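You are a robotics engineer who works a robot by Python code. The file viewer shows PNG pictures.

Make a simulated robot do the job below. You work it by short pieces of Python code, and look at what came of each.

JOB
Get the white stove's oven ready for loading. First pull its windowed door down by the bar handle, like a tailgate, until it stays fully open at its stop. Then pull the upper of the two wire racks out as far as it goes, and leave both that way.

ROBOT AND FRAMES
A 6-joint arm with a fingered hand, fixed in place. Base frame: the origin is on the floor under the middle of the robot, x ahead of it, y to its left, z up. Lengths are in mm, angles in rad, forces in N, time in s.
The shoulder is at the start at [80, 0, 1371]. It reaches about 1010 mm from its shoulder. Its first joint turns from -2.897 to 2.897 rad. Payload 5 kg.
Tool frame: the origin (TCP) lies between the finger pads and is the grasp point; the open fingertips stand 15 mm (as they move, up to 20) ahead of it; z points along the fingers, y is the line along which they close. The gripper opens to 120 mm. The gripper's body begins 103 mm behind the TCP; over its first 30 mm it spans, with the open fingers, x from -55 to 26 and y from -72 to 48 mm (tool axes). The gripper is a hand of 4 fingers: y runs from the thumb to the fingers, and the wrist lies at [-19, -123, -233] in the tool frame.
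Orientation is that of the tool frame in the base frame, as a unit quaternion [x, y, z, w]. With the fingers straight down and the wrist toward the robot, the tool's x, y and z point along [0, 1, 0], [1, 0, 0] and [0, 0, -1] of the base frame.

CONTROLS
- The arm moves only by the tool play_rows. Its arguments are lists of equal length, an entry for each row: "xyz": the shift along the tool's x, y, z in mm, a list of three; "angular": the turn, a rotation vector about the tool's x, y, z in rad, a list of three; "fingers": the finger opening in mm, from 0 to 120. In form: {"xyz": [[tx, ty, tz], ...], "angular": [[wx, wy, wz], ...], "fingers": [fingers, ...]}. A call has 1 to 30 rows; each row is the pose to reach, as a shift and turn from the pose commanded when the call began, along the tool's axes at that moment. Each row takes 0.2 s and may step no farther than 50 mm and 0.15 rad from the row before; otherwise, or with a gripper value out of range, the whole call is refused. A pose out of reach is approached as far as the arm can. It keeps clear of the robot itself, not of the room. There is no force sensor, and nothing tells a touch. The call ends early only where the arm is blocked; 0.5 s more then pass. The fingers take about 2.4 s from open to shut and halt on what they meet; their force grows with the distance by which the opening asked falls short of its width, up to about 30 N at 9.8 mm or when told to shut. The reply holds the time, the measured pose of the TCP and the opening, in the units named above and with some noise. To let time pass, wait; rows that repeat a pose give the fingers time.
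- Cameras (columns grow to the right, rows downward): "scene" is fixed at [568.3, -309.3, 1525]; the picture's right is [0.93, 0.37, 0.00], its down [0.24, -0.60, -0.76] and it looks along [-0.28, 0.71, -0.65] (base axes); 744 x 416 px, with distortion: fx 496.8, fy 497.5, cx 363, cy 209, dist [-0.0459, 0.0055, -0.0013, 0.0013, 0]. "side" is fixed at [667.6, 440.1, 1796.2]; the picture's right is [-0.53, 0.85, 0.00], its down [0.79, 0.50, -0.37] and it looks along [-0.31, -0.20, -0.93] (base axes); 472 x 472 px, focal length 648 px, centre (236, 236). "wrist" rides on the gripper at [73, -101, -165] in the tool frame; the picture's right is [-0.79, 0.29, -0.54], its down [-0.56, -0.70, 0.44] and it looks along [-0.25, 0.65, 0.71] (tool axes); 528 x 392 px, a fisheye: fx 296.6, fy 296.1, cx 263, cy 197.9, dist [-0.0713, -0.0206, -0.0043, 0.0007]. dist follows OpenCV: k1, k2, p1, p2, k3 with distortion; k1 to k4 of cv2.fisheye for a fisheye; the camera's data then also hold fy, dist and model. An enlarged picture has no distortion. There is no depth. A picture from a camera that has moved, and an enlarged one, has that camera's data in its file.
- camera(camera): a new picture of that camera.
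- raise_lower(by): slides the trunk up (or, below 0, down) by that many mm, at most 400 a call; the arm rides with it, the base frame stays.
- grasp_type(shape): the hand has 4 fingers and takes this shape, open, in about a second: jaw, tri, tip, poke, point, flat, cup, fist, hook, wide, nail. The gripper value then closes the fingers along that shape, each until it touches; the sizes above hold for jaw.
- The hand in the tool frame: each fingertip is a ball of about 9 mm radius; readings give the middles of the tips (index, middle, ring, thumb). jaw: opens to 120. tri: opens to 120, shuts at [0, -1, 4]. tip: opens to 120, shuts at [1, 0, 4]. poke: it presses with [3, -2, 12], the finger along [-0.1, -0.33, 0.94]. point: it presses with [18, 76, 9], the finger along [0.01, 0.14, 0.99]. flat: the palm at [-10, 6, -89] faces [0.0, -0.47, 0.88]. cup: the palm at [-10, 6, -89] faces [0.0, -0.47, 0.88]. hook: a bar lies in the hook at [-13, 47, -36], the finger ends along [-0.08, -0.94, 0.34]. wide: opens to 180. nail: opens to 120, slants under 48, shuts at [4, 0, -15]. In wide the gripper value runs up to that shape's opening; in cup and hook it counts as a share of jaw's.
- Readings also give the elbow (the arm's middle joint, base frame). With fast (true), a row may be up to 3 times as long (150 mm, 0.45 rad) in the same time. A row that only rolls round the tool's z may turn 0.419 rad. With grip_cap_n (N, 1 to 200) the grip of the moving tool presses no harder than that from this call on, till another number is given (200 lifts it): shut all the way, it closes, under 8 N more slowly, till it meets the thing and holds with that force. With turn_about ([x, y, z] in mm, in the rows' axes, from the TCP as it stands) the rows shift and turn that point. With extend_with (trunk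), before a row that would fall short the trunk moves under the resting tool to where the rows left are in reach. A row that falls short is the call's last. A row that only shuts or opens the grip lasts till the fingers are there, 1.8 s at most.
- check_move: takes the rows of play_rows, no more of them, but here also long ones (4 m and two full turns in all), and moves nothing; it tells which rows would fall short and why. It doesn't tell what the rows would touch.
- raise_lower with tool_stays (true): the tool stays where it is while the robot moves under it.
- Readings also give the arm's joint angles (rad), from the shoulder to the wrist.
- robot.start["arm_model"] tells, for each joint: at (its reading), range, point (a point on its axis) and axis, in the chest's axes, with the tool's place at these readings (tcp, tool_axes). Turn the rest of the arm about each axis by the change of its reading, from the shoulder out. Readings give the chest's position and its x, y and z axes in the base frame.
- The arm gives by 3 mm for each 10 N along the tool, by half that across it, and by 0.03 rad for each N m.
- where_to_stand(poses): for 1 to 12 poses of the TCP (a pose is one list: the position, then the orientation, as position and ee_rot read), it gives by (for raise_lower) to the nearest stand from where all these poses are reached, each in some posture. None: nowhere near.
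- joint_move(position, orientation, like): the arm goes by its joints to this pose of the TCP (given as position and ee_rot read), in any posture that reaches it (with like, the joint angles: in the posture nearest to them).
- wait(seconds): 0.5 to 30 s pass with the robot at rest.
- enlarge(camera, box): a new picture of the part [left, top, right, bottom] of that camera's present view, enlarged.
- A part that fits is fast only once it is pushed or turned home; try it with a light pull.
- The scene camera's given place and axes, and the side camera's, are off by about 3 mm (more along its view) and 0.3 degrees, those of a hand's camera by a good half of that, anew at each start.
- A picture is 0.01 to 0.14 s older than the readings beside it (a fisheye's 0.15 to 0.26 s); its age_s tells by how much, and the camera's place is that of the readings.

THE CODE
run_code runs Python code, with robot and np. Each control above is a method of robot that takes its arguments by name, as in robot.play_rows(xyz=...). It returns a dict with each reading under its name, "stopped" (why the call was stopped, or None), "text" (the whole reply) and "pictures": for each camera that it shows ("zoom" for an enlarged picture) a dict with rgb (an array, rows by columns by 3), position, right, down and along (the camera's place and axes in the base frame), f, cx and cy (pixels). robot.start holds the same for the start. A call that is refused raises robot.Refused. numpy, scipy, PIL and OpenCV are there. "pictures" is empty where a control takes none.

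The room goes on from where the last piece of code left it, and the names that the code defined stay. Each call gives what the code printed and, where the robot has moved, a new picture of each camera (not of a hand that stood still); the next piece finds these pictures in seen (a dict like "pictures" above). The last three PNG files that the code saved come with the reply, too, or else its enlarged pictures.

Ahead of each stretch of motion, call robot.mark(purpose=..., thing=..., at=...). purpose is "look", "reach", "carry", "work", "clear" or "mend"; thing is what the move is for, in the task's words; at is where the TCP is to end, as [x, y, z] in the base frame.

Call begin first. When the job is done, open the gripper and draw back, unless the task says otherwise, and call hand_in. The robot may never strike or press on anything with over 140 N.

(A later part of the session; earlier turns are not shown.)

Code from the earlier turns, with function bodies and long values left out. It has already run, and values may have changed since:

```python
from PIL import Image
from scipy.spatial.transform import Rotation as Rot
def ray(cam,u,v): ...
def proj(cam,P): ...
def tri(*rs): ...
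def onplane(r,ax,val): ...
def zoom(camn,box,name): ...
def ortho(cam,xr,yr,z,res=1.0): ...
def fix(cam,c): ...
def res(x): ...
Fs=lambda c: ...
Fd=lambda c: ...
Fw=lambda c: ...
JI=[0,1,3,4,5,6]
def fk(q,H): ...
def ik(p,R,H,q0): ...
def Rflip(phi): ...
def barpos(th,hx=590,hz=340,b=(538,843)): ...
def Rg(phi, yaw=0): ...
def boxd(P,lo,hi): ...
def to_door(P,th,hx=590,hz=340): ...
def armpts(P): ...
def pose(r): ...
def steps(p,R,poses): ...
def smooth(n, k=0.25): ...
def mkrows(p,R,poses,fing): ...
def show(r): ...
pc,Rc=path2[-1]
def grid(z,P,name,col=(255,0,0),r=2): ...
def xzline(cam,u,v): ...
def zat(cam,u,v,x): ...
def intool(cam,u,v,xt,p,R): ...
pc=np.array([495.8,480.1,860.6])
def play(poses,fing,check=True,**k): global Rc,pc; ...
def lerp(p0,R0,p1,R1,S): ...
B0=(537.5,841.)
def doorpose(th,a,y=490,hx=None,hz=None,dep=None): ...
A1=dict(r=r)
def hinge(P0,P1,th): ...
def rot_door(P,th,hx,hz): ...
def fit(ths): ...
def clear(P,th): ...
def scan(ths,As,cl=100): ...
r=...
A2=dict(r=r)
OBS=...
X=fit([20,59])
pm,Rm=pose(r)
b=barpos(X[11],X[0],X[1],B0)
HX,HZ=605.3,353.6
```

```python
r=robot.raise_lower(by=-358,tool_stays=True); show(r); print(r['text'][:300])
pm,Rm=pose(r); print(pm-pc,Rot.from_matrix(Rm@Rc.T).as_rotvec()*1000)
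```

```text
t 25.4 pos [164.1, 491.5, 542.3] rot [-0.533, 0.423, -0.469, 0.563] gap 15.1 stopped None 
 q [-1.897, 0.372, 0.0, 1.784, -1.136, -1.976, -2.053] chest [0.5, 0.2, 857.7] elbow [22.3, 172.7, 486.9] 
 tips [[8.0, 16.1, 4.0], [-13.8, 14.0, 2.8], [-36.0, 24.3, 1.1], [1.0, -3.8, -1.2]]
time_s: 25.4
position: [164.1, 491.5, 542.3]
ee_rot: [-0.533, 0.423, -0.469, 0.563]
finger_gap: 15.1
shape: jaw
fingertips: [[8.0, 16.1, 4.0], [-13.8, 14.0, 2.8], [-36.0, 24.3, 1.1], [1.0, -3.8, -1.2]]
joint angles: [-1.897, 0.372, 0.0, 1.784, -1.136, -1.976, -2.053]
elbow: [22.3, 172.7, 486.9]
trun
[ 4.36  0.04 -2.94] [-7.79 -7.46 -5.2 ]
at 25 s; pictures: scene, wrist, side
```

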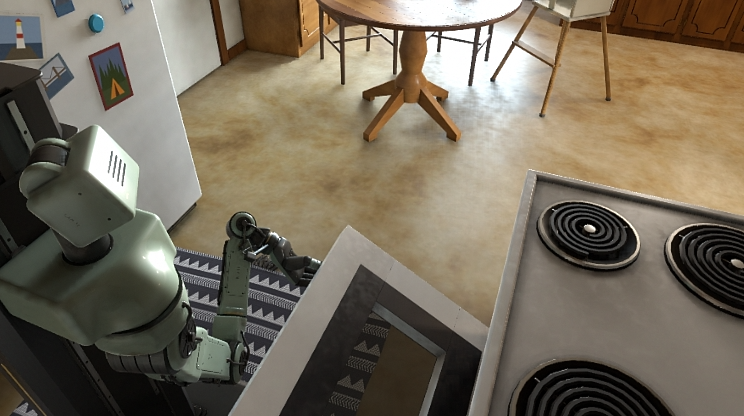

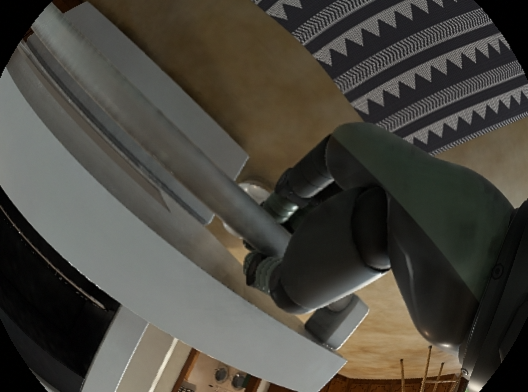

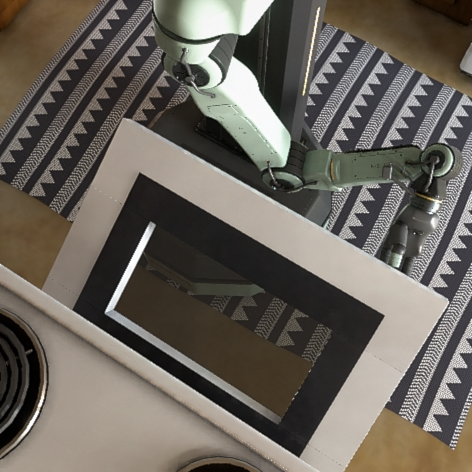

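```python
de=zoom('side',[200,100,340,240],'de')
E=[rot_door([574.5,y,863.7],th,HX,HZ) for th in(66,70,74) for y in range(60,320,10)]
grid(Fd(de),E,'g',r=1)
se=zoom('scene',[170,310,310,416],'se')
```

```text
de (472, 472, 3) 2186.1 121.4 458.5
se (417, 744, 3) 1895.5 848.3 -386.4
at 25 s; pictures: de.png, g.png, se.png
```

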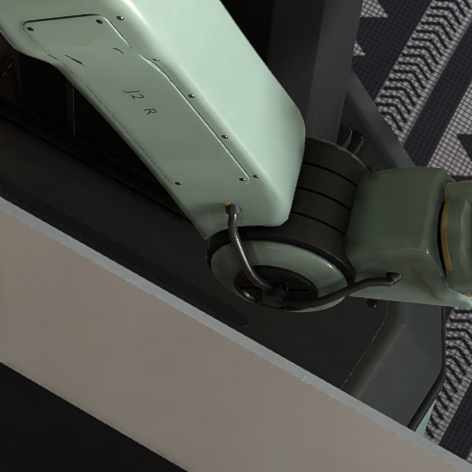

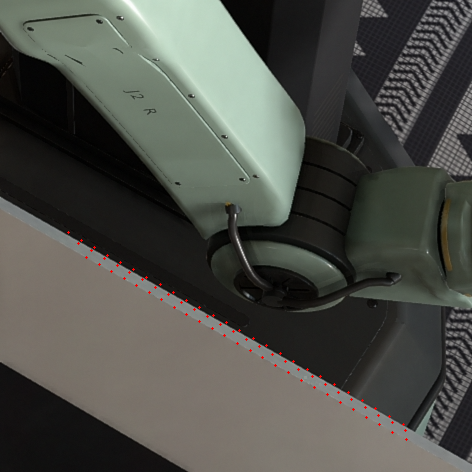

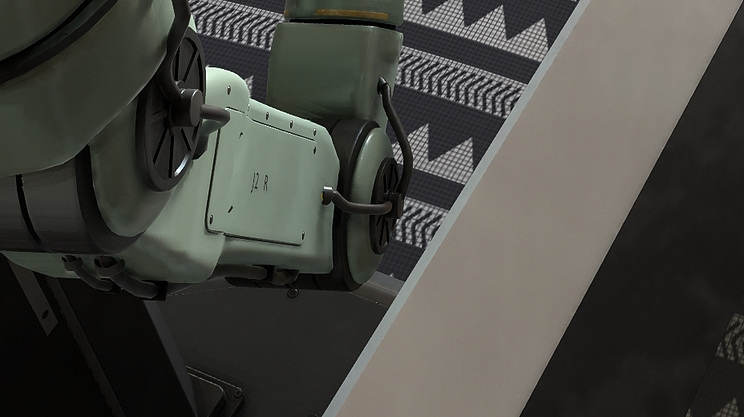

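```python
DEP=10
def a_of(th): return float(np.interp(th,[59,64,70,76,80,84,90],[55,54,54,56,58.5,61.5,67]))
S=smooth(15,0.3)
off=pc-doorpose(59,55)[0]; print(off)
ps_=[]
for s in S:
    th=59+25*s; p,R=doorpose(th,a_of(th)); ps_.append((p+off*max(0,1-s*3),R))
print(steps(pc,Rc,ps_))
ck=robot.check_move(**mkrows(pc,Rc,ps_,[0]*15))['text']; print(ck)
if ck.startswith('every'): r=play(ps_,[0]*15)
```

```text
[-2.62 -0.62 -1.95]
(np.float64(18.140632697566453), 0.041125763943496)
every row is in reach
fingertips at the last pose, as now bent (base frame): [[133.0, 485.0, 328.0], [127.0, 506.0, 328.0], [125.0, 527.0, 316.0], [120.0, 491.0, 343.0]]
t 28.7 pos [126.2, 491.3, 341.8] rot [-0.45, 0.329, -0.547, 0.624] gap 14.8 stopped None 
 q [-2.007, 0.405, 0.0, 0.876, -1.246, -1.747, -1.3] chest [-0.2, -0.5, 858.1] elbow [-4.1, 178.7, 494.7] 
 tips [[7.4, 15.1, 3.3], [-13.8, 12.2, 1.4], [-35.5, 21.4, -0.2], [1.0, -3.8, -1.2]]
 err [ 3.68 -0.78  0.94] tool [1.54 0.54 3.51] [-1.38 -4.49 -7.33]
at 29 s; pictures: scene, wrist, side
```

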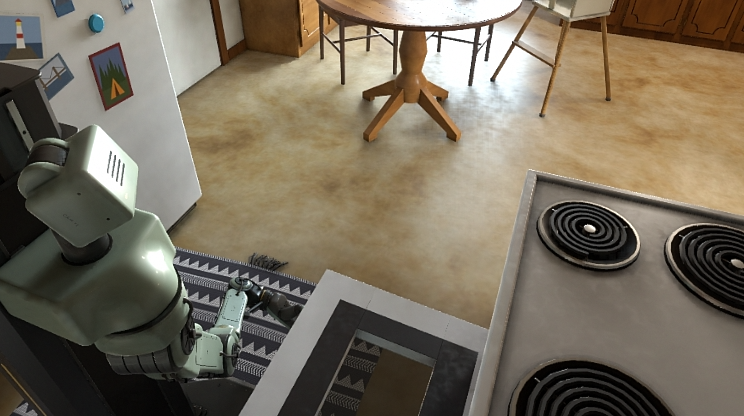

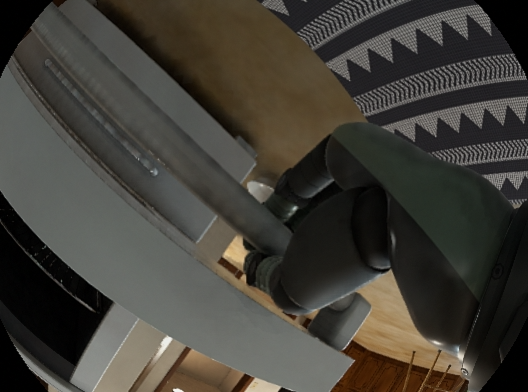

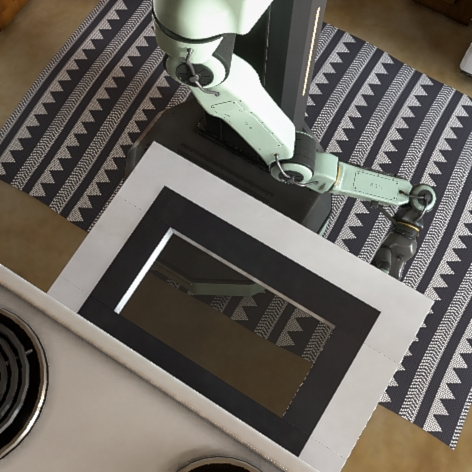

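```python
th0=84
for th1 in (86.5,88.5,90,91):
    ps_=[doorpose(t,a_of(t)) for t in (th0+(th1-th0)*.55,th1)]
    r=play(ps_,[0,0]); th0=th1
    pm,Rm=pose(r); e=Rc.T@(pm-pc); print('==',th1,e,pm[2]-pc[2])
    if r['stopped'] or pm[2]-pc[2]>3.5: break
```

```text
t 29.5 pos [127.6, 490.7, 321.1] rot [-0.447, 0.327, -0.551, 0.624] gap 13.7 stopped None 
 q [-2.002, 0.449, 0.0, 0.728, -1.237, -1.717, -1.206] chest [-0.3, -0.5, 858.1] elbow [-12.3, 192.5, 502.4] 
 tips [[6.8, 14.3, 2.5], [-14.1, 11.7, 1.1], [-35.1, 21.0, 0.1], [0.9, -4.2, -1.5]]
 err [ 3.91 -1.38  1.64] tool [ 2.23 -0.01  3.86] [ -2.41 -10.24 -12.5 ]
== 86.5 [ 2.23 -0.01  3.86] 1.6424380533521798
t 30.3 pos [131.1, 490.6, 304.2] rot [-0.446, 0.324, -0.551, 0.626] gap 12.8 stopped None 
 q [-2.0, 0.501, 0.0, 0.574, -1.23, -1.684, -1.112] chest [-0.4, -0.8, 858.1] elbow [-14.5, 207.2, 516.0] 
 tips [[6.7, 12.6, 3.3], [-14.2, 10.1, 3.0], [-35.1, 21.0, 0.1], [0.9, -4.2, -1.5]]
 err [ 5.8  -1.48  1.82] tool [2.7  0.58 5.61] [ -2.61 -13.5   -8.28]
== 88.5 [2.7  0.58 5.61] 1.8158474035145105
t 31.1 pos [129.6, 494.3, 296.1] rot [-0.45, 0.33, -0.546, 0.625] gap 12.7 stopped None 
 q [-1.995, 0.534, 0.0, 0.503, -1.215, -1.655, -1.072] chest [0.5, -0.7, 857.3] elbow [-20.9, 219.8, 522.6] 
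 tips [[6.1, 7.0, 2.0], [-13.9, 8.4, 3.1], [-35.6, 18.1, -0.8], [6.0, -12.0, 2.1]]
 err [2.7  2.22 6.48] tool [-1.13 -4.91  5.37] [ 1.29  5.73 -5.88]
== 90 [-1.13 -4.91  5.37] 6.47807284136195
at 31 s; pictures: scene, wrist, side
```

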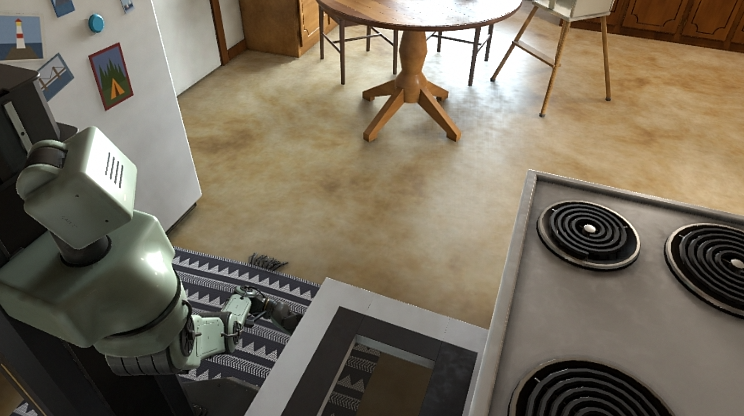

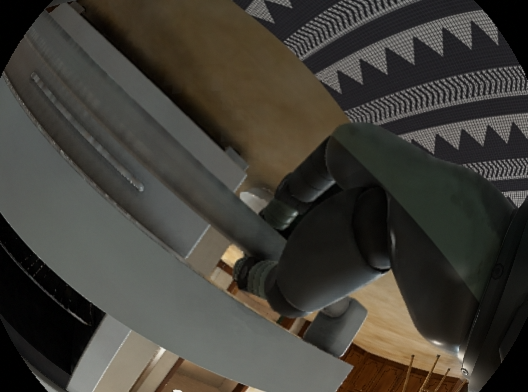

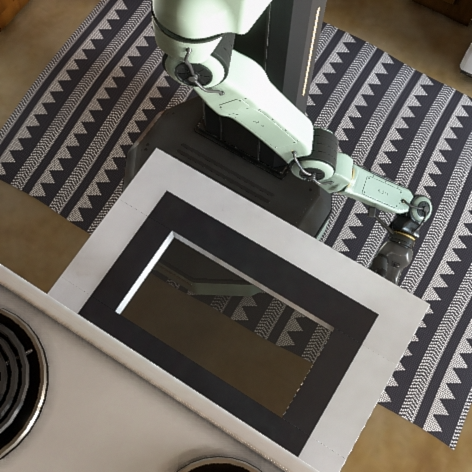

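```python
A3=dict(r=r)
A3['s']=zoom('scene',[250,255,370,345],'as'); A3['d']=zoom('side',[350,230,450,330],'ad'); A3['w']=zoom('wrist',[200,180,390,392],'aw')
```

```text
as (417, 744, 3) 2277.5 616.9 -210.7
ad (472, 472, 3) 3060.5 -538.1 28.3
aw (528, 528, 3) 534.5 175.1 34.9
at 31 s; pictures: as.png, ad.png, aw.png
```

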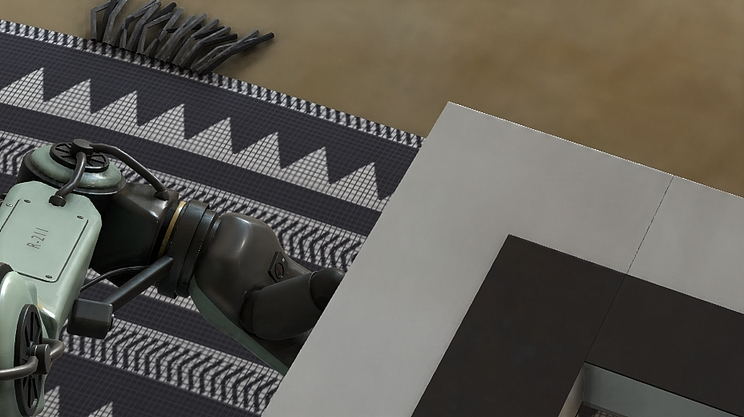

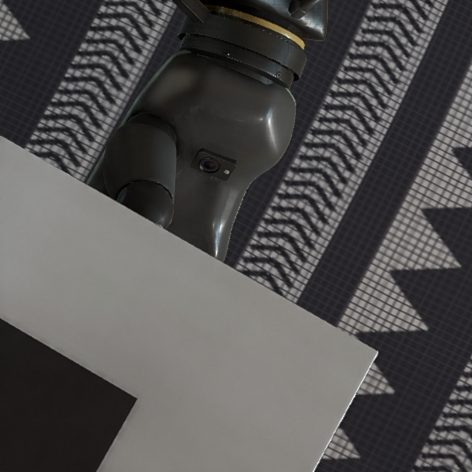

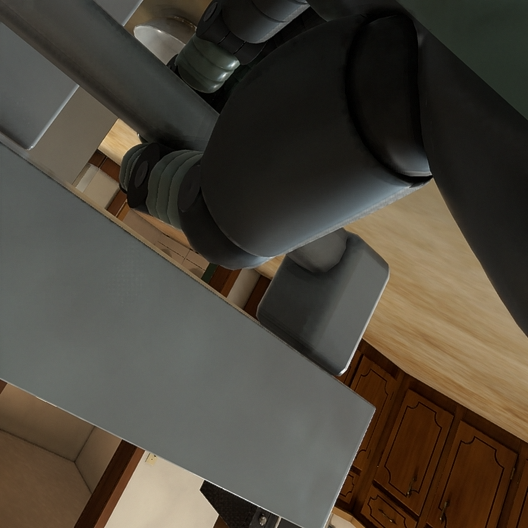

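```python
OBS+=[(3,'F',ray(A3['w'],375,408),1),(3,'R',ray(Fs(A3['s']),449,101),.7),(3,'R',ray(Fd(A3['d']),378,351),.7),(3,'E',ray(Fs(A3['s']),743,196),.7)]
X=fit([20,59,88])
pm,Rm=pose(r); b=barpos(X[12],X[0],X[1],B0); print(b, Rm.T@(np.array([b[0],490,b[1]])-pm))
def bright(z,name,g=0.5):
    im=(255*(z['rgb']/255.)**g).astype(np.uint8); Image.fromarray(im).save(name+'.png')
A3['w2']=zoom('wrist',[0,220,170,392],'aw2'); bright(A3['w2'],'aw2')
```

```text
43.99322737303497
[606.12 350.64 574.66 619.59 603.11 863.48 337.92 529.58 589.12 855.55  20.27  59.51  88.52]
[0.96 1.01 0.46 0.59 0.27 0.47 2.82 0.64 0.78 1.01 0.07 0.15 0.22]
[114.16 294.67] [  1.23  -4.63 -15.36]
aw2 (528, 528, 3) 255.5 547.7 -20.1
at 31 s; pictures: aw2.png
```

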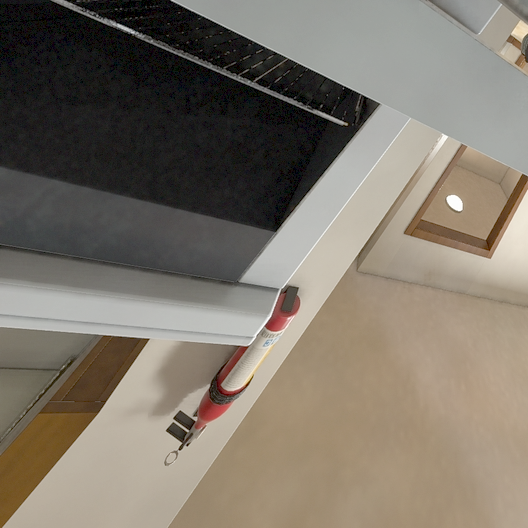

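```python
w=A3['w2']
print('cavity top-left',onplane(ray(w,277,232),0,620),'frame top-left',onplane(ray(w,238,283),0,620),'left edge',onplane(ray(w,381,104),0,620),'outer',onplane(ray(w,410,119),0,620))
for x in(630,645,660,680): print(x,'wire end',onplane(ray(w,347,124),0,x),'wire',onplane(ray(w,80,0),0,x))
w=A1['w3']
print('old view: cavity left edge',onplane(ray(w,405,136),0,620),onplane(ray(w,358,250),0,620),'top',onplane(ray(w,385,174),0,620))
A3['w3']=zoom('wrist',[40,270,130,360],'aw3'); bright(A3['w3'],'aw3')
```

```text
cavity top-left [620.   537.34 780.72] frame top-left [620.   540.59 857.76] left edge [620.   537.31 534.66] outer [620.   609.82 535.93]
630 wire end [630.   511.03 595.14] wire [630.   103.3  586.28]
645 wire end [645.   513.71 600.96] wire [645.    96.89 591.9 ]
660 wire end [660.   516.39 606.78] wire [660.    90.48 597.53]
680 wire end [680.   519.95 614.54] wire [680.    81.94 605.02]
old view: cavity left edge [620.   533.04 741.33] [620.   535.41 866.79] top [620.   528.49 795.17]
aw3 (528, 528, 3) 604.9 832.8 -122.3
at 31 s; pictures: aw3.png
```

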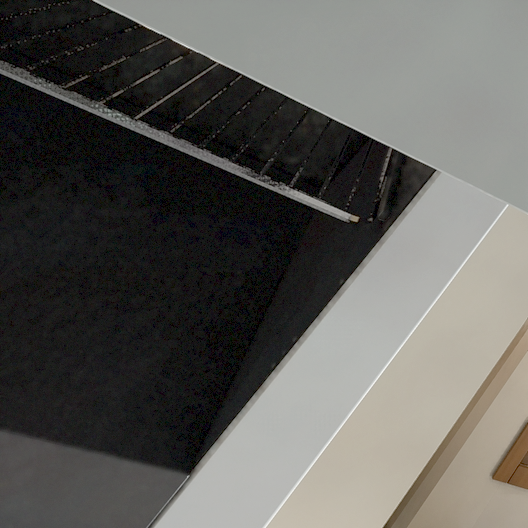

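```python
w=A3['w']; print(w['position'], pm+Rm@np.array([73,-101,-165]))
Fw3=onplane(ray(w,375,408),1,602.5); print(Fw3)
bb=rot_door([Fw3[0]-37,490,Fw3[2]-22.5],88.3,Fw3[0],Fw3[2]); print(bb,Rm.T@(bb-pm))
P=[[bb[0]+11.5*np.cos(t),y,bb[2]+11.5*np.sin(t)] for t in np.linspace(0,2*np.pi,24) for y in (400,440,568)]
grid(w,P+list(pm+np.array(r['fingertips'])@Rm.T),'g',r=1)
print(pc,pm)
```

```text
[-43.3 390.9 333.9] [-44.87 389.57 332.8 ]
[ 88.33 602.5  330.33]
[109.72 490.   292.67] [  0.24  -4.5  -20.13]
[126.9  492.08 289.62] [129.6 494.3 296.1]
at 31 s; pictures: g.png
```

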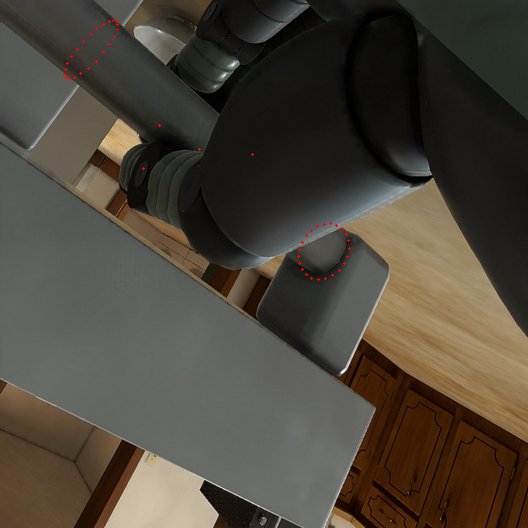

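```python
def clear_open(P):
    A=armpts(P)
    return min(boxd(A,[90,-151,325],[620,603,385]).min(),boxd(A,[620,-160,0],[1250,605,914]).min(),boxd(A,[586,-160,865],[1250,605,914]).min())
for y in (300,380,440):
  for phi in (0,15):
    out=[]
    for x in (650,550,450,350,280):
        ok=[]
        for H in range(800,1400,25):
            q2,e=ik(np.array([x,y,600.]),Rg(phi,0),H,[-1.1,0.4,0,1.3,-0.6,-1.6,-2.0])
            P=fk(q2,H)[2]
            if e<1e-4 and abs(q2[5])<1.95 and q2[3]>0.4 and clear_open(P)>100 and P[3][0]>20: ok.append(H)
        out.append((x,(min(ok),max(ok)) if ok else None))
    print(y,phi,out)
rel=[(126.9,492,290,-23),(122,490,290,-23),(110,483,290,-23),(95,472,290,-22),(80,460,291,-19),(66,450,294,-13),(56,443,298,-6),(52,440,300,-2)]
q=np.array(r['joint angles'])
for x,y,z,ph in rel:
    q,e=ik(np.array([x,y,z]),Rg(ph,12),858,q); print(x,q,round(e,3),fk(q,858)[2][3].round())
```

```text
300 0 [(650, (850, 1300)), (550, (875, 1350)), (450, (900, 1375)), (350, (925, 1375)), (280, (1025, 1375))]
300 15 [(650, (850, 1325)), (550, (925, 1375)), (450, (975, 1375)), (350, (1025, 1375)), (280, (1075, 1375))]
380 0 [(650, (800, 1250)), (550, (850, 1300)), (450, (875, 1325)), (350, (925, 1350)), (280, (1000, 1350))]
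380 15 [(650, (825, 1275)), (550, (900, 1350)), (450, (950, 1375)), (350, (1025, 1375)), (280, (1075, 1375))]
440 0 [(650, (800, 1200)), (550, (800, 1250)), (450, (825, 1300)), (350, (900, 1300)), (280, (975, 1300))]
440 15 [(650, (800, 1225)), (550, (875, 1300)), (450, (950, 1325)), (350, (1000, 1350)), (280, (1050, 1350))]
126.9 [-2.    0.54  0.    0.48 -1.22 -1.65 -1.05] 0.0 [-22. 219. 524.]
122 [-2.02  0.54  0.    0.48 -1.21 -1.66 -1.05] 0.0 [-24. 218. 524.]
110 [-2.04  0.53  0.    0.49 -1.2  -1.69 -1.05] 0.0 [-29. 213. 523.]
95 [-2.08  0.49  0.    0.58 -1.17 -1.72 -1.08] 0.0 [-30. 198. 514.]
80 [-2.11  0.43  0.    0.74 -1.13 -1.76 -1.14] 0.0 [-26. 176. 500.]
66 [-2.14  0.36  0.    0.95 -1.05 -1.8  -1.22] 0.0 [-17. 152. 487.]
56 [-2.14  0.31  0.    1.13 -0.96 -1.82 -1.28] 0.0 [ -7. 135. 478.]
52 [-2.14  0.28  0.    1.22 -0.91 -1.83 -1.31] 0.0 [ -2. 127. 474.]
at 31 s; pictures: none, as the robot has not moved
```

```python
rel=[(126.9,492,290,-23),(123,491,290,-23),(113,487,290,-22.7),(99,481,290,-22),(84,476,291,-20),(70,474,293,-17),(59,474,296,-14),(54,474,298,-12.5)]
q=np.array(r['joint angles']); ps_=[]
for x,y,z,ph in rel:
    ps_.append((np.array([x,y,z],float),Rg(ph,12))); q,e=ik(*ps_[-1],858,q); print(x,q,round(e,3),fk(q,858)[2][3].round())
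fing=[32,32,32,32,32,33,36,38]
ck=robot.check_move(**mkrows(pc,Rc,ps_,fing))['text']; print(ck)
if ck.startswith('every'):
    robot.mark(purpose='clear',thing='oven door bar handle',at=[54,474,298])
    r=play(ps_,fing)
```

```text
126.9 [-2.    0.54  0.    0.48 -1.22 -1.65 -1.05] 0.0 [-22. 219. 524.]
123 [-2.01  0.54  0.    0.47 -1.21 -1.66 -1.05] 0.0 [-24. 219. 525.]
113 [-2.03  0.54  0.    0.48 -1.2  -1.67 -1.05] 0.0 [-28. 216. 525.]
99 [-2.06  0.53  0.    0.51 -1.18 -1.7  -1.05] 0.0 [-33. 210. 522.]
84 [-2.09  0.5   0.    0.6  -1.14 -1.72 -1.09] 0.0 [-34. 199. 516.]
70 [-2.11  0.48  0.    0.7  -1.1  -1.75 -1.13] 0.0 [-34. 189. 510.]
59 [-2.13  0.46  0.    0.78 -1.06 -1.76 -1.17] 0.0 [-33. 182. 506.]
54 [-2.13  0.45  0.    0.83 -1.04 -1.77 -1.19] 0.0 [-32. 179. 504.]
would fall short: row 7, 8 (row 7: the arm would meet the robot's body; short by 4.0 mm and 0.017 rad; no clear posture reaches the last pose from here; it does with the tool turned by [-0.052, 0.262, -0.017] rad about the base axes; with extend_with the robot looks for a place from which the rows are in reach)
fingertips at the last pose, as now bent (base frame): [[58.0, 469.0, 292.0], [54.0, 488.0, 290.0], [49.0, 508.0, 278.0], [54.0, 469.0, 310.0]]
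at 31 s; pictures: scene, wrist, side
```

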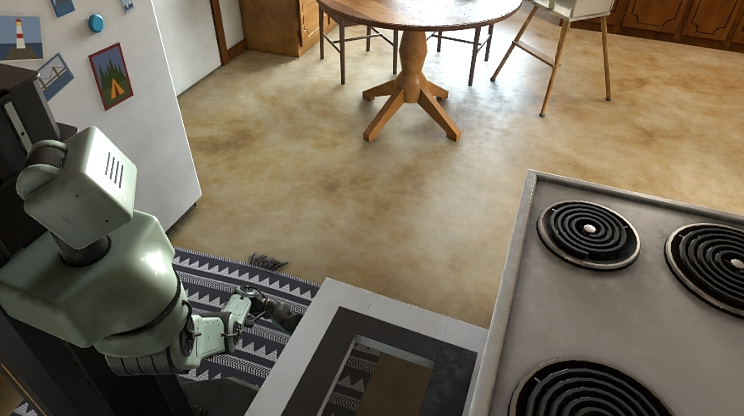

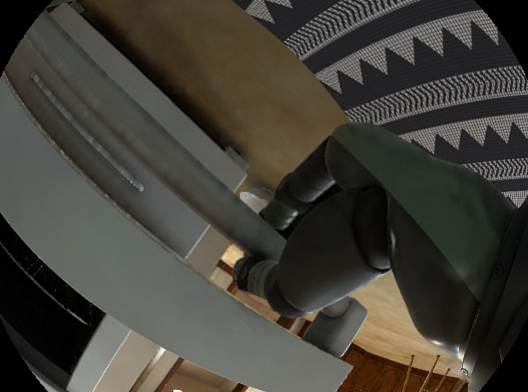

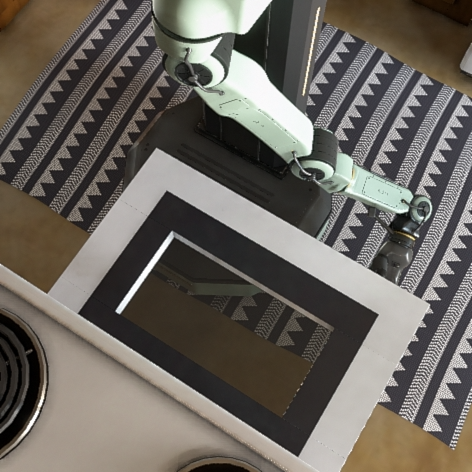

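```python
rel=[(126.9,492,290,-23),(123,491,290,-23),(113,488,290,-22.5),(99,486,290,-21),(84,489,291,-17.5),(71,497,293,-12),(62,506,296,-6),(58,511,298,-3)]
q=np.array(r['joint angles']); ps_=[]
for x,y,z,ph in rel:
    ps_.append((np.array([x,y,z],float),Rg(ph,12))); q,e=ik(*ps_[-1],858,q); print(x,q,round(e,3),fk(q,858)[2][3].round())
fing=[32,32,32,32,32,33,36,38]
ck=robot.check_move(**mkrows(pc,Rc,ps_,fing))['text']; print(ck)
if ck.startswith('every'):
    robot.mark(purpose='clear',thing='oven door bar handle',at=[58,511,298])
    r=play(ps_,fing)
```

```text
126.9 [-2.    0.54  0.    0.48 -1.22 -1.65 -1.05] 0.0 [-22. 219. 524.]
123 [-2.01  0.54  0.    0.47 -1.21 -1.66 -1.05] 0.0 [-24. 219. 525.]
113 [-2.03  0.54  0.    0.48 -1.2  -1.67 -1.05] 0.0 [-28. 217. 525.]
99 [-2.06  0.53  0.    0.52 -1.17 -1.69 -1.06] 0.0 [-33. 212. 523.]
84 [-2.08  0.52  0.    0.61 -1.12 -1.7  -1.11] 0.0 [-34. 206. 520.]
71 [-2.08  0.5   0.    0.73 -1.04 -1.7  -1.17] 0.0 [-31. 199. 515.]
62 [-2.07  0.48  0.    0.85 -0.97 -1.7  -1.23] 0.0 [-27. 195. 511.]
58 [-2.07  0.48  0.    0.91 -0.93 -1.7  -1.26] 0.0 [-25. 194. 510.]
every row is in reach
fingertips at the last pose, as now bent (base frame): [[61.0, 506.0, 291.0], [57.0, 525.0, 290.0], [50.0, 545.0, 279.0], [60.0, 506.0, 310.0]]
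t 34.1 pos [57.0, 511.2, 298.2] rot [-0.538, 0.431, -0.459, 0.56] gap 35.3 stopped None 
 q [-2.068, 0.48, 0.0, 0.894, -0.923, -1.698, -1.253] chest [-1.0, 1.8, 856.8] elbow [-28.6, 195.6, 508.5] 
 tips [[7.7, 27.8, 5.3], [-15.3, 28.0, 4.9], [-35.5, 28.4, -0.7], [-0.9, -29.1, 3.2]]
 err [-1.   0.2  0.2] tool [-0.4  -0.25 -0.92] [-0.72  1.99 -0.96]
at 34 s; pictures: scene, wrist, side
```

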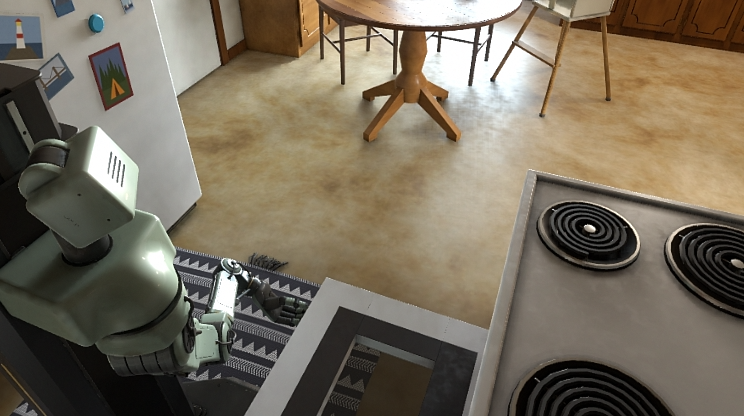

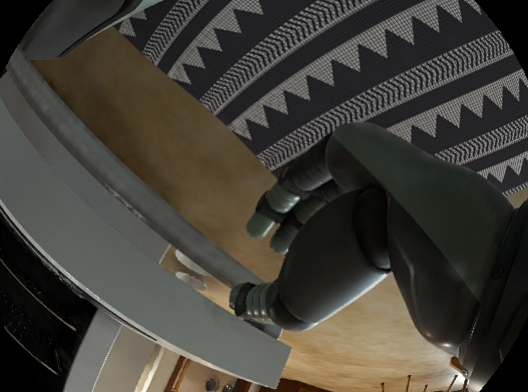

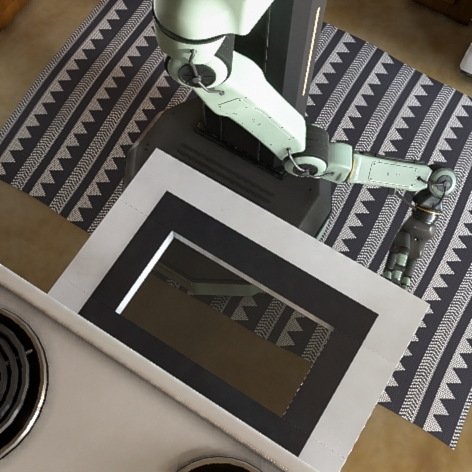

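```python
A4=dict(r=r)
A4['s']=zoom('scene',[250,255,370,345],'as'); A4['w']=zoom('wrist',[0,220,170,392],'aw'); bright(A4['w'],'aw')
print(onplane(ray(Fs(A4['s']),449,101),1,603))
```

```text
as (417, 744, 3) 2277.5 616.9 -210.7
aw (528, 528, 3) 255.5 547.7 -20.1
[ 94.88 603.   379.4 ]
at 34 s; pictures: as.png, aw.png
```

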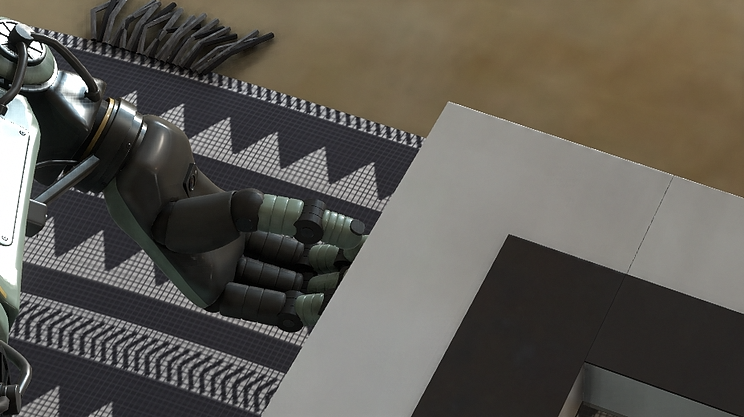

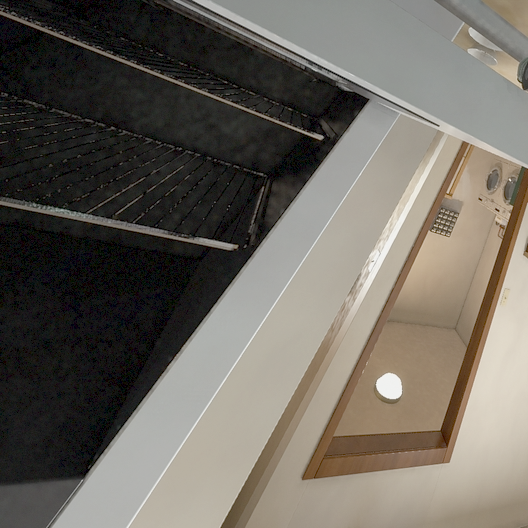

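```python
A4['w2']=zoom('wrist',[0,280,90,370],'aw2'); bright(A4['w2'],'aw2')
robot.mark(purpose='reach',thing='upper wire rack',at=[640,400,600])
r=robot.raise_lower(by=310); show(r)
pc=pc+[0,0,310]; pm,Rm=pose(r); print(pm-pc)
```

```text
aw2 (528, 528, 3) 292.7 627.5 -99.9
t 38.5 pos [56.9, 511.2, 606.9] rot [-0.537, 0.43, -0.46, 0.561] gap 35.8 stopped None 
 q [-2.068, 0.478, 0.0, 0.899, -0.927, -1.7, -1.255] chest [-0.8, -0.3, 1164.8] elbow [-25.8, 195.4, 813.9] 
 tips [[7.7, 27.8, 5.3], [-15.3, 28.0, 4.9], [-35.5, 28.4, -0.7], [-0.9, -29.1, 3.2]]
[-1.1  0.2 -1.1]
at 38 s; pictures: scene, wrist, side, aw2.png
```

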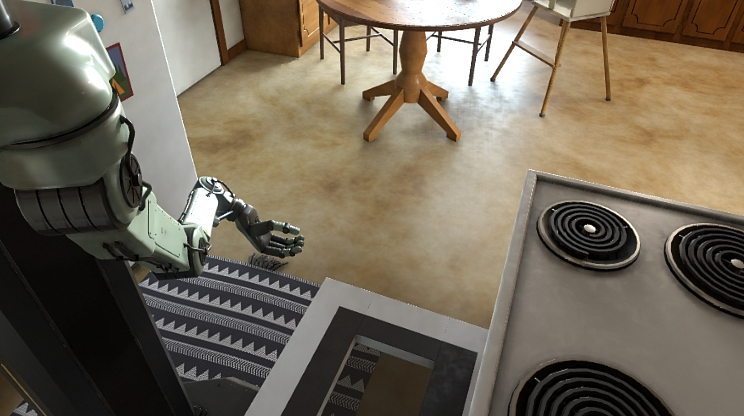

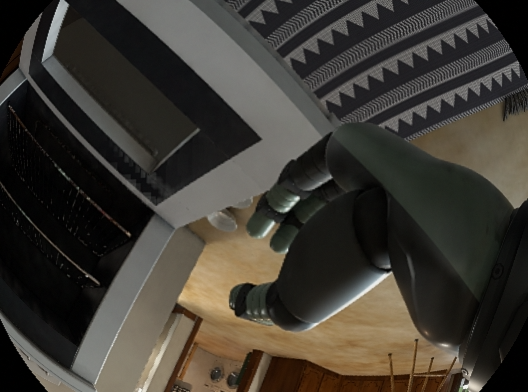

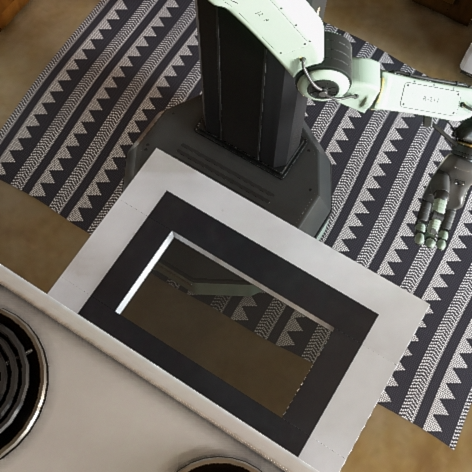

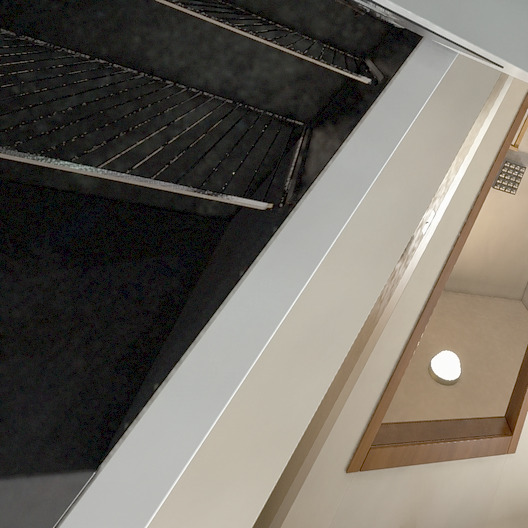

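```python
A5=dict(r=r)
A5['w']=zoom('wrist',[50,200,160,310],'aw'); bright(A5['w'],'aw')
A5['w2']=zoom('wrist',[0,90,200,330],'aw2'); bright(A5['w2'],'aw2')
```

```text
aw (528, 528, 3) 772.0 810.1 47.4
aw2 (528, 528, 3) 184.0 394.3 133.3
at 38 s; pictures: aw.png, aw2.png
```

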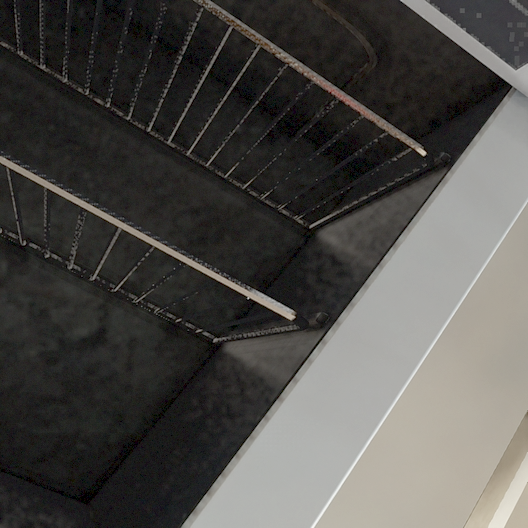

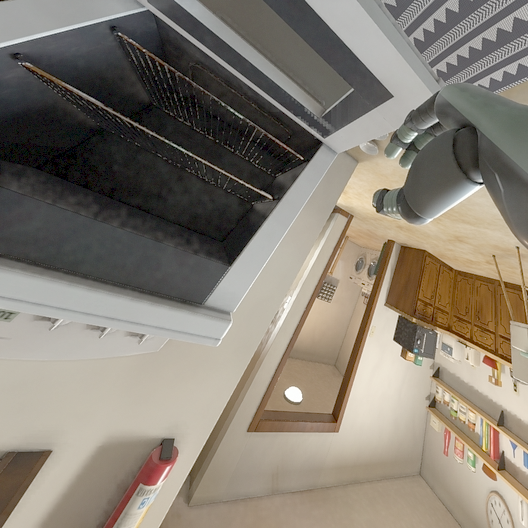

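```python
U,e=tri(ray(A5['w'],294,315),ray(A4['w2'],271,206),ray(A3['w3'],356,218)); print('upper end',U,e)
L,e=tri(ray(A5['w'],424,152),ray(A4['w2'],370,81)); print('lower end',L,e)
print('upper rear',tri(ray(A5['w'],216,339),ray(A4['w2'],305,124)))
print('upper right',onplane(ray(A5['w2'],22,65),0,U[0]),onplane(ray(A5['w'],0,160),0,U[0]),onplane(ray(A4['w2'],0,156),0,U[0]))
print([onplane(ray(A5['w'],u,v),0,L[0]+3)[1].round() for u,v in[(201,7),(231,27),(259,47),(286,65),(313,83),(339,100),(365,117),(390,133),(412,148)]])
print([onplane(ray(A5['w'],u,v),0,U[0]+3)[1].round() for u,v in[(8,168),(45,188),(83,208),(120,228),(153,247),(186,264)]])
```

```text
upper end [658.14 513.99 608.69] [np.float64(3.003836454806843), np.float64(3.9117365548234133), np.float64(2.6120554304379686)]
lower end [650.99 513.1  448.87] [np.float64(2.358003488942395), np.float64(2.3580034889424346)]
upper rear (array([1148.6 ,  526.12,  609.05]), [np.float64(1.2467193561970686), np.float64(1.2467193561970147)])
upper right [658.14 -51.33 613.  ] [658.14 296.56 610.45] [658.14 262.7  614.88]
[np.float64(305.0), np.float64(330.0), np.float64(355.0), np.float64(379.0), np.float64(404.0), np.float64(428.0), np.float64(453.0), np.float64(478.0), np.float64(501.0)]
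[np.float64(303.0), np.float64(327.0), np.float64(353.0), np.float64(378.0), np.float64(403.0), np.float64(427.0)]
at 38 s; pictures: none, as the robot has not moved
```

```python
pt=np.array([600,391,608.]); Rt=Rg(0,0)
S=smooth(19,0.25); ps_=lerp(pc,Rc,pt,Rt,S); print(steps(pc,Rc,ps_))
q=np.array(r['joint angles'])
for p,R in ps_[::3]:
    q,e=ik(p,R,1165,q); P=fk(q,1165)[2]; print(p.round(),q,round(e,3),P[3].round(),round(clear_open(P)))
fing=[38]*19
ck=robot.check_move(**mkrows(pc,Rc,ps_,fing))['text']; print(ck)
if ck.startswith('every'): r=play(ps_,fing)
```

```text
(np.float64(35.6571298543618), 0.013865380145600905)
[ 67. 509. 608.] [-2.05  0.45  0.    0.95 -0.93 -1.71 -1.29] 0.0 [-19. 189. 812.] 421
[138. 493. 608.] [-1.94  0.33  0.    1.15 -0.95 -1.68 -1.4 ] 0.0 [ 19. 158. 789.] 386
[242. 470. 608.] [-1.73  0.22  0.    1.32 -0.96 -1.58 -1.54] 0.0 [ 60. 124. 772.] 348
[346. 447. 608.] [-1.5   0.17  0.    1.4  -0.94 -1.44 -1.67] 0.0 [ 87. 105. 766.] 340
[451. 424. 608.] [-1.27  0.18  0.    1.38 -0.91 -1.28 -1.79] 0.0 [113. 106. 768.] 343
[551. 402. 608.] [-1.05  0.26  0.    1.29 -0.87 -1.13 -1.89] 0.0 [150. 123. 777.] 301
[600. 391. 608.] [-0.96  0.32  0.    1.2  -0.85 -1.06 -1.93] 0.0 [174. 134. 786.] 253
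every row is in reach
fingertips at the last pose, as now bent (base frame): [[604.0, 383.0, 580.0], [604.0, 406.0, 580.0], [599.0, 427.0, 580.0], [603.0, 392.0, 637.0]]
t 42.7 pos [599.4, 391.3, 607.3] rot [0.5, -0.499, 0.501, -0.5] gap 35.8 stopped None 
 q [-0.963, 0.318, 0.0, 1.192, -0.857, -1.056, -1.915] chest [-0.7, -0.4, 1164.8] elbow [172.2, 136.0, 787.1] 
 tips [[7.7, 27.8, 5.3], [-15.3, 28.0, 4.9], [-35.5, 28.4, -0.7], [-0.9, -29.1, 3.2]]
 err [-0.6  0.3 -0.7] tool [-0.3  0.7 -0.6] [-2. -2. -0.]
at 43 s; pictures: scene, wrist, side
```

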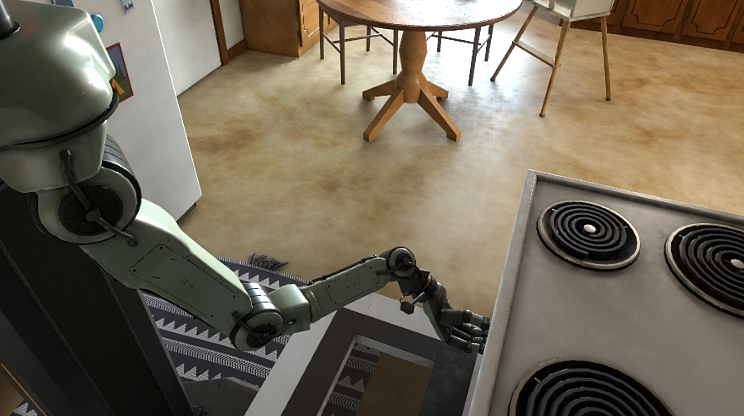

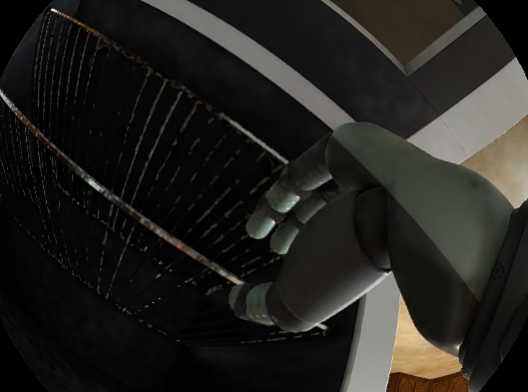

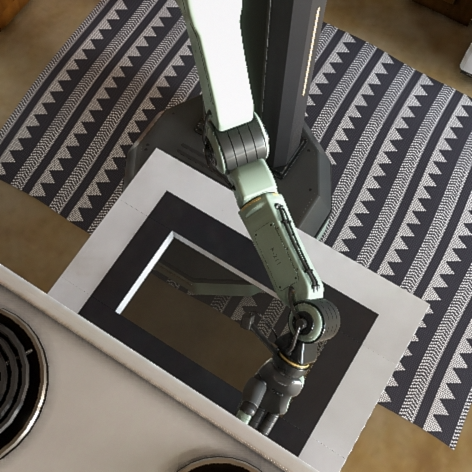

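```python
A6=dict(r=r)
A6['w']=zoom('wrist',[130,200,270,340],'aw'); bright(A6['w'],'aw')
A6['w2']=zoom('wrist',[270,280,370,380],'aw2'); bright(A6['w2'],'aw2')
```

```text
aw (528, 528, 3) 899.7 501.7 -6.7
aw2 (528, 528, 3) 1027.4 10.2 -294.5
at 43 s; pictures: aw.png, aw2.png
```

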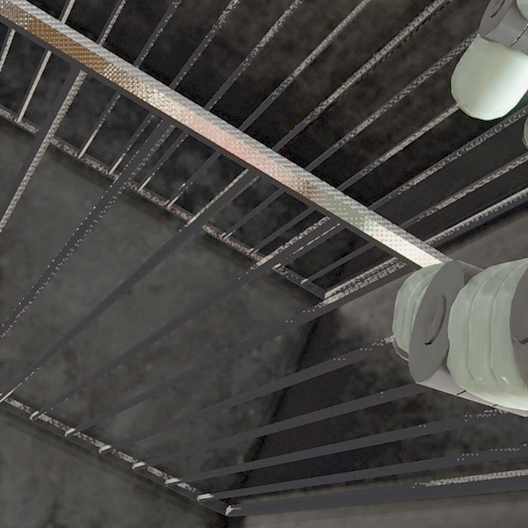

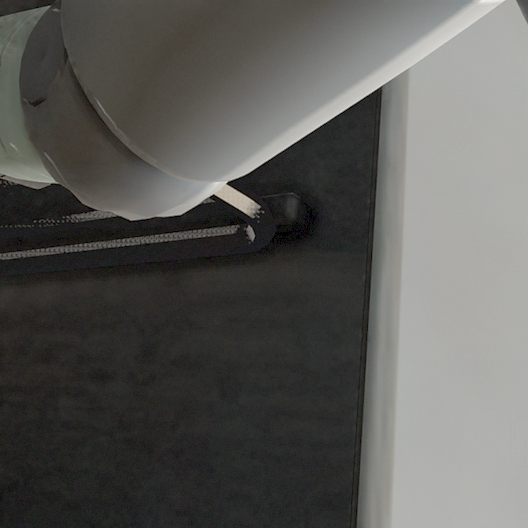

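```python
def tri2(L):
    A=np.zeros((2,2));b=np.zeros(2);LL=[]
    for cam,u,v,wt in L:
        o,d=xzline(cam,u,v); M=(np.eye(2)-np.outer(d,d))*wt; A+=M;b+=M@o;LL.append((o,d))
    P=np.linalg.solve(A,b); return P,[round(float(d[0]*(P-o)[1]-d[1]*(P-o)[0]),1) for o,d in LL]
print(tri2([(A6['w'],10,14,1),(A6['w'],220,137,1),(A6['w'],420,254,1),(A5['w'],0,160,.2),(A5['w'],280,308,.2),(A4['w2'],0,156,.2),(A4['w2'],260,205,.2)]))
print(tri2([(A6['w'],10,14,1),(A6['w'],420,254,1),(A4['w2'],0,156,.2),(A4['w2'],260,205,.2)]))
print('rear corner',tri(ray(A6['w'],230,511),ray(A5['w'],216,339),ray(A4['w2'],305,124)))
print('end',tri(ray(A6['w2'],258,213),ray(A5['w'],294,315),ray(A4['w2'],271,206)))
for z in(604,608): print(z,[onplane(ray(A6['w'],u,v),2,z).round(1) for u,v in[(81,75),(166,124),(247,175),(327,221),(398,263),(0,232),(3,398),(35,415),(68,433)]])
print('width',onplane(ray(A6['w'],226,124),0,655),onplane(ray(A6['w'],213,149),0,655))
```

```text
(array([646.14, 610.61]), [-0.6, -0.0, 0.7, -1.3, 0.5, -0.7, 1.1])
(array([646.31, 610.48]), [-0.7, 0.7, -0.9, 0.9])
rear corner (array([1142.44,  526.32,  609.09]), [np.float64(1.7301191209938172), np.float64(2.077208128597635), np.float64(1.1778747568945707)])
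end (array([650.4 , 512.42, 609.12]), [np.float64(0.640347292025301), np.float64(2.484261432147033), np.float64(2.969890841951376)])
604 [array([671.2, 303. , 604. ]), array([670.3, 327.8, 604. ]), array([671.8, 353.6, 604. ]), array([670.9, 379.5, 604. ]), array([670.8, 403.9, 604. ]), array([831.3, 304.5, 604. ]), array([1171.1,  358.4,  604. ]), array([1176.5,  382.9,  604. ]), array([1184.1,  409.4,  604. ])]
608 [array([662.2, 303.6, 608. ]), array([661.4, 327.5, 608. ]), array([662.9, 352.3, 608. ]), array([662. , 377.2, 608. ]), array([661.9, 400.7, 608. ]), array([816.3, 305.1, 608. ]), array([1143.3,  356.9,  608. ]), array([1148.5,  380.5,  608. ]), array([1155.8,  406. ,  608. ])]
width [655.   339.86 602.56] [655.   340.39 610.19]
at 43 s; pictures: none, as the robot has not moved
```

```python
pg=np.array([655,389,609.5])
robot.mark(purpose='reach',thing='upper wire rack',at=pg.tolist())
ps_=lerp(pc,Rc,pg,Rt,[.12,.33,.58,.8,.94,1.0])
r=play(ps_+[ps_[-1]],[38,36,33,30,28,26,0])
A7=dict(r=r); A7['w']=zoom('wrist',[170,180,330,340],'aw'); bright(A7['w'],'aw')
```

```text
t 45.8 pos [655.5, 390.4, 608.8] rot [0.501, -0.499, 0.5, -0.5] gap 3.5 stopped None 
 q [-0.876, 0.414, 0.0, 1.049, -0.846, -0.96, -1.946] chest [1.4, 0.7, 1163.9] elbow [210.2, 155.4, 805.3] 
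 tips [[7.4, 7.4, 3.2], [-14.2, 11.7, 4.3], [-35.0, 12.3, 0.9], [0.8, -4.5, 1.9]]
 err [ 0.5  1.4 -0.7] tool [-1.4  0.7  0.5] [-2.  0.  2.]
aw (528, 528, 3) 847.4 309.8 53.4
at 46 s; pictures: scene, wrist, side, aw.png
```

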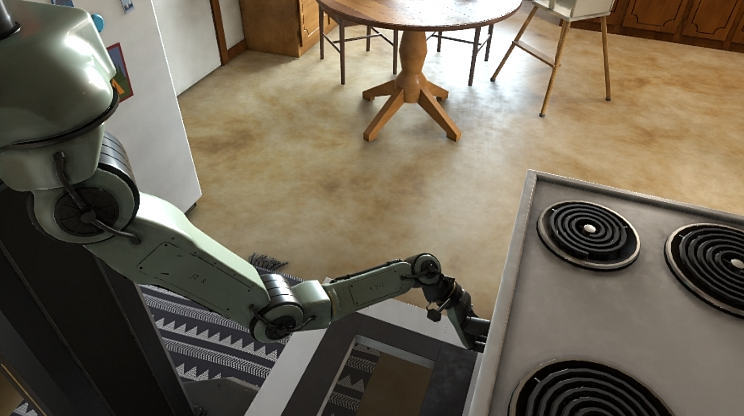

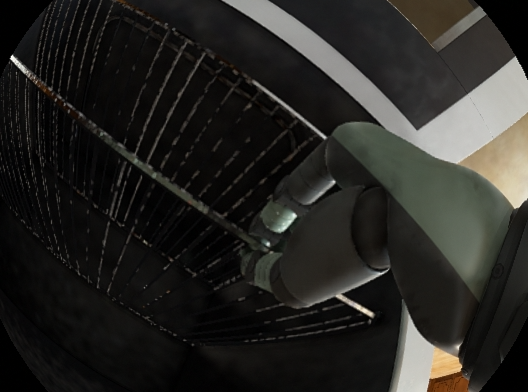

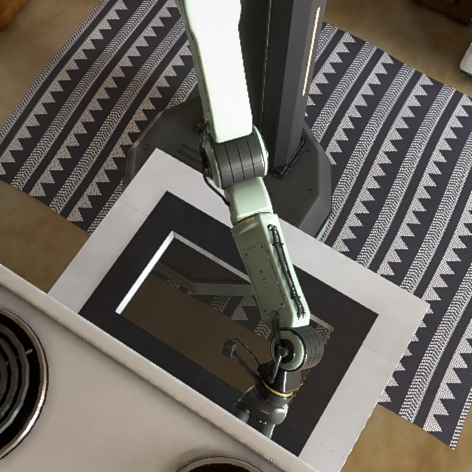

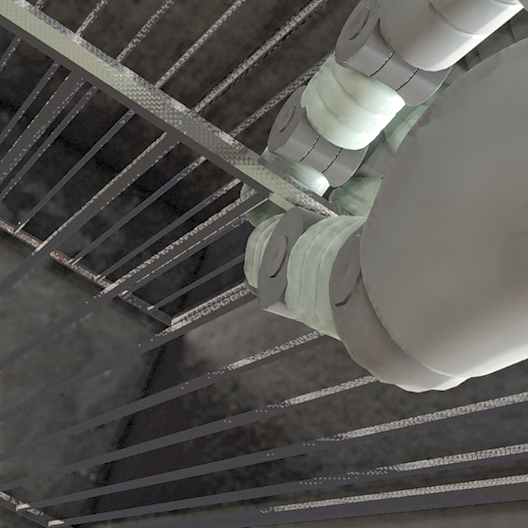

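```python
robot.mark(purpose='work',thing='upper wire rack',at=[370,389,609.5])
ps_=lerp(pc,Rc,pc+[-180,0,0],Rt,smooth(13,0.3))
r=play(ps_,[0]*13)
A8=dict(r=r); A8['w']=zoom('wrist',[170,180,330,340],'aw'); bright(A8['w'],'aw')
A8['w2']=zoom('wrist',[120,250,400,392],'aw2'); bright(A8['w2'],'aw2')
```

```text
t 48.9 pos [474.9, 394.5, 611.5] rot [-0.499, 0.499, -0.498, 0.503] gap 0.0 stopped None 
 q [-1.196, 0.155, 0.0, 1.429, -0.887, -1.272, -1.815] chest [0.4, 1.1, 1165.0] elbow [114.4, 93.8, 767.0] 
 tips [[2.5, 7.6, 5.8], [-13.8, 4.6, 2.8], [-36.2, 12.7, -0.5], [2.1, -0.8, 0.5]]
 err [-0.1  5.5  2. ] tool [-5.5 -2.  -0.1] [ 5. -3.  5.]
aw (528, 528, 3) 847.4 309.8 53.4
aw2 (528, 528, 3) 384.6 271.6 44.7
at 49 s; pictures: scene, wrist, side, aw.png, aw2.png
```

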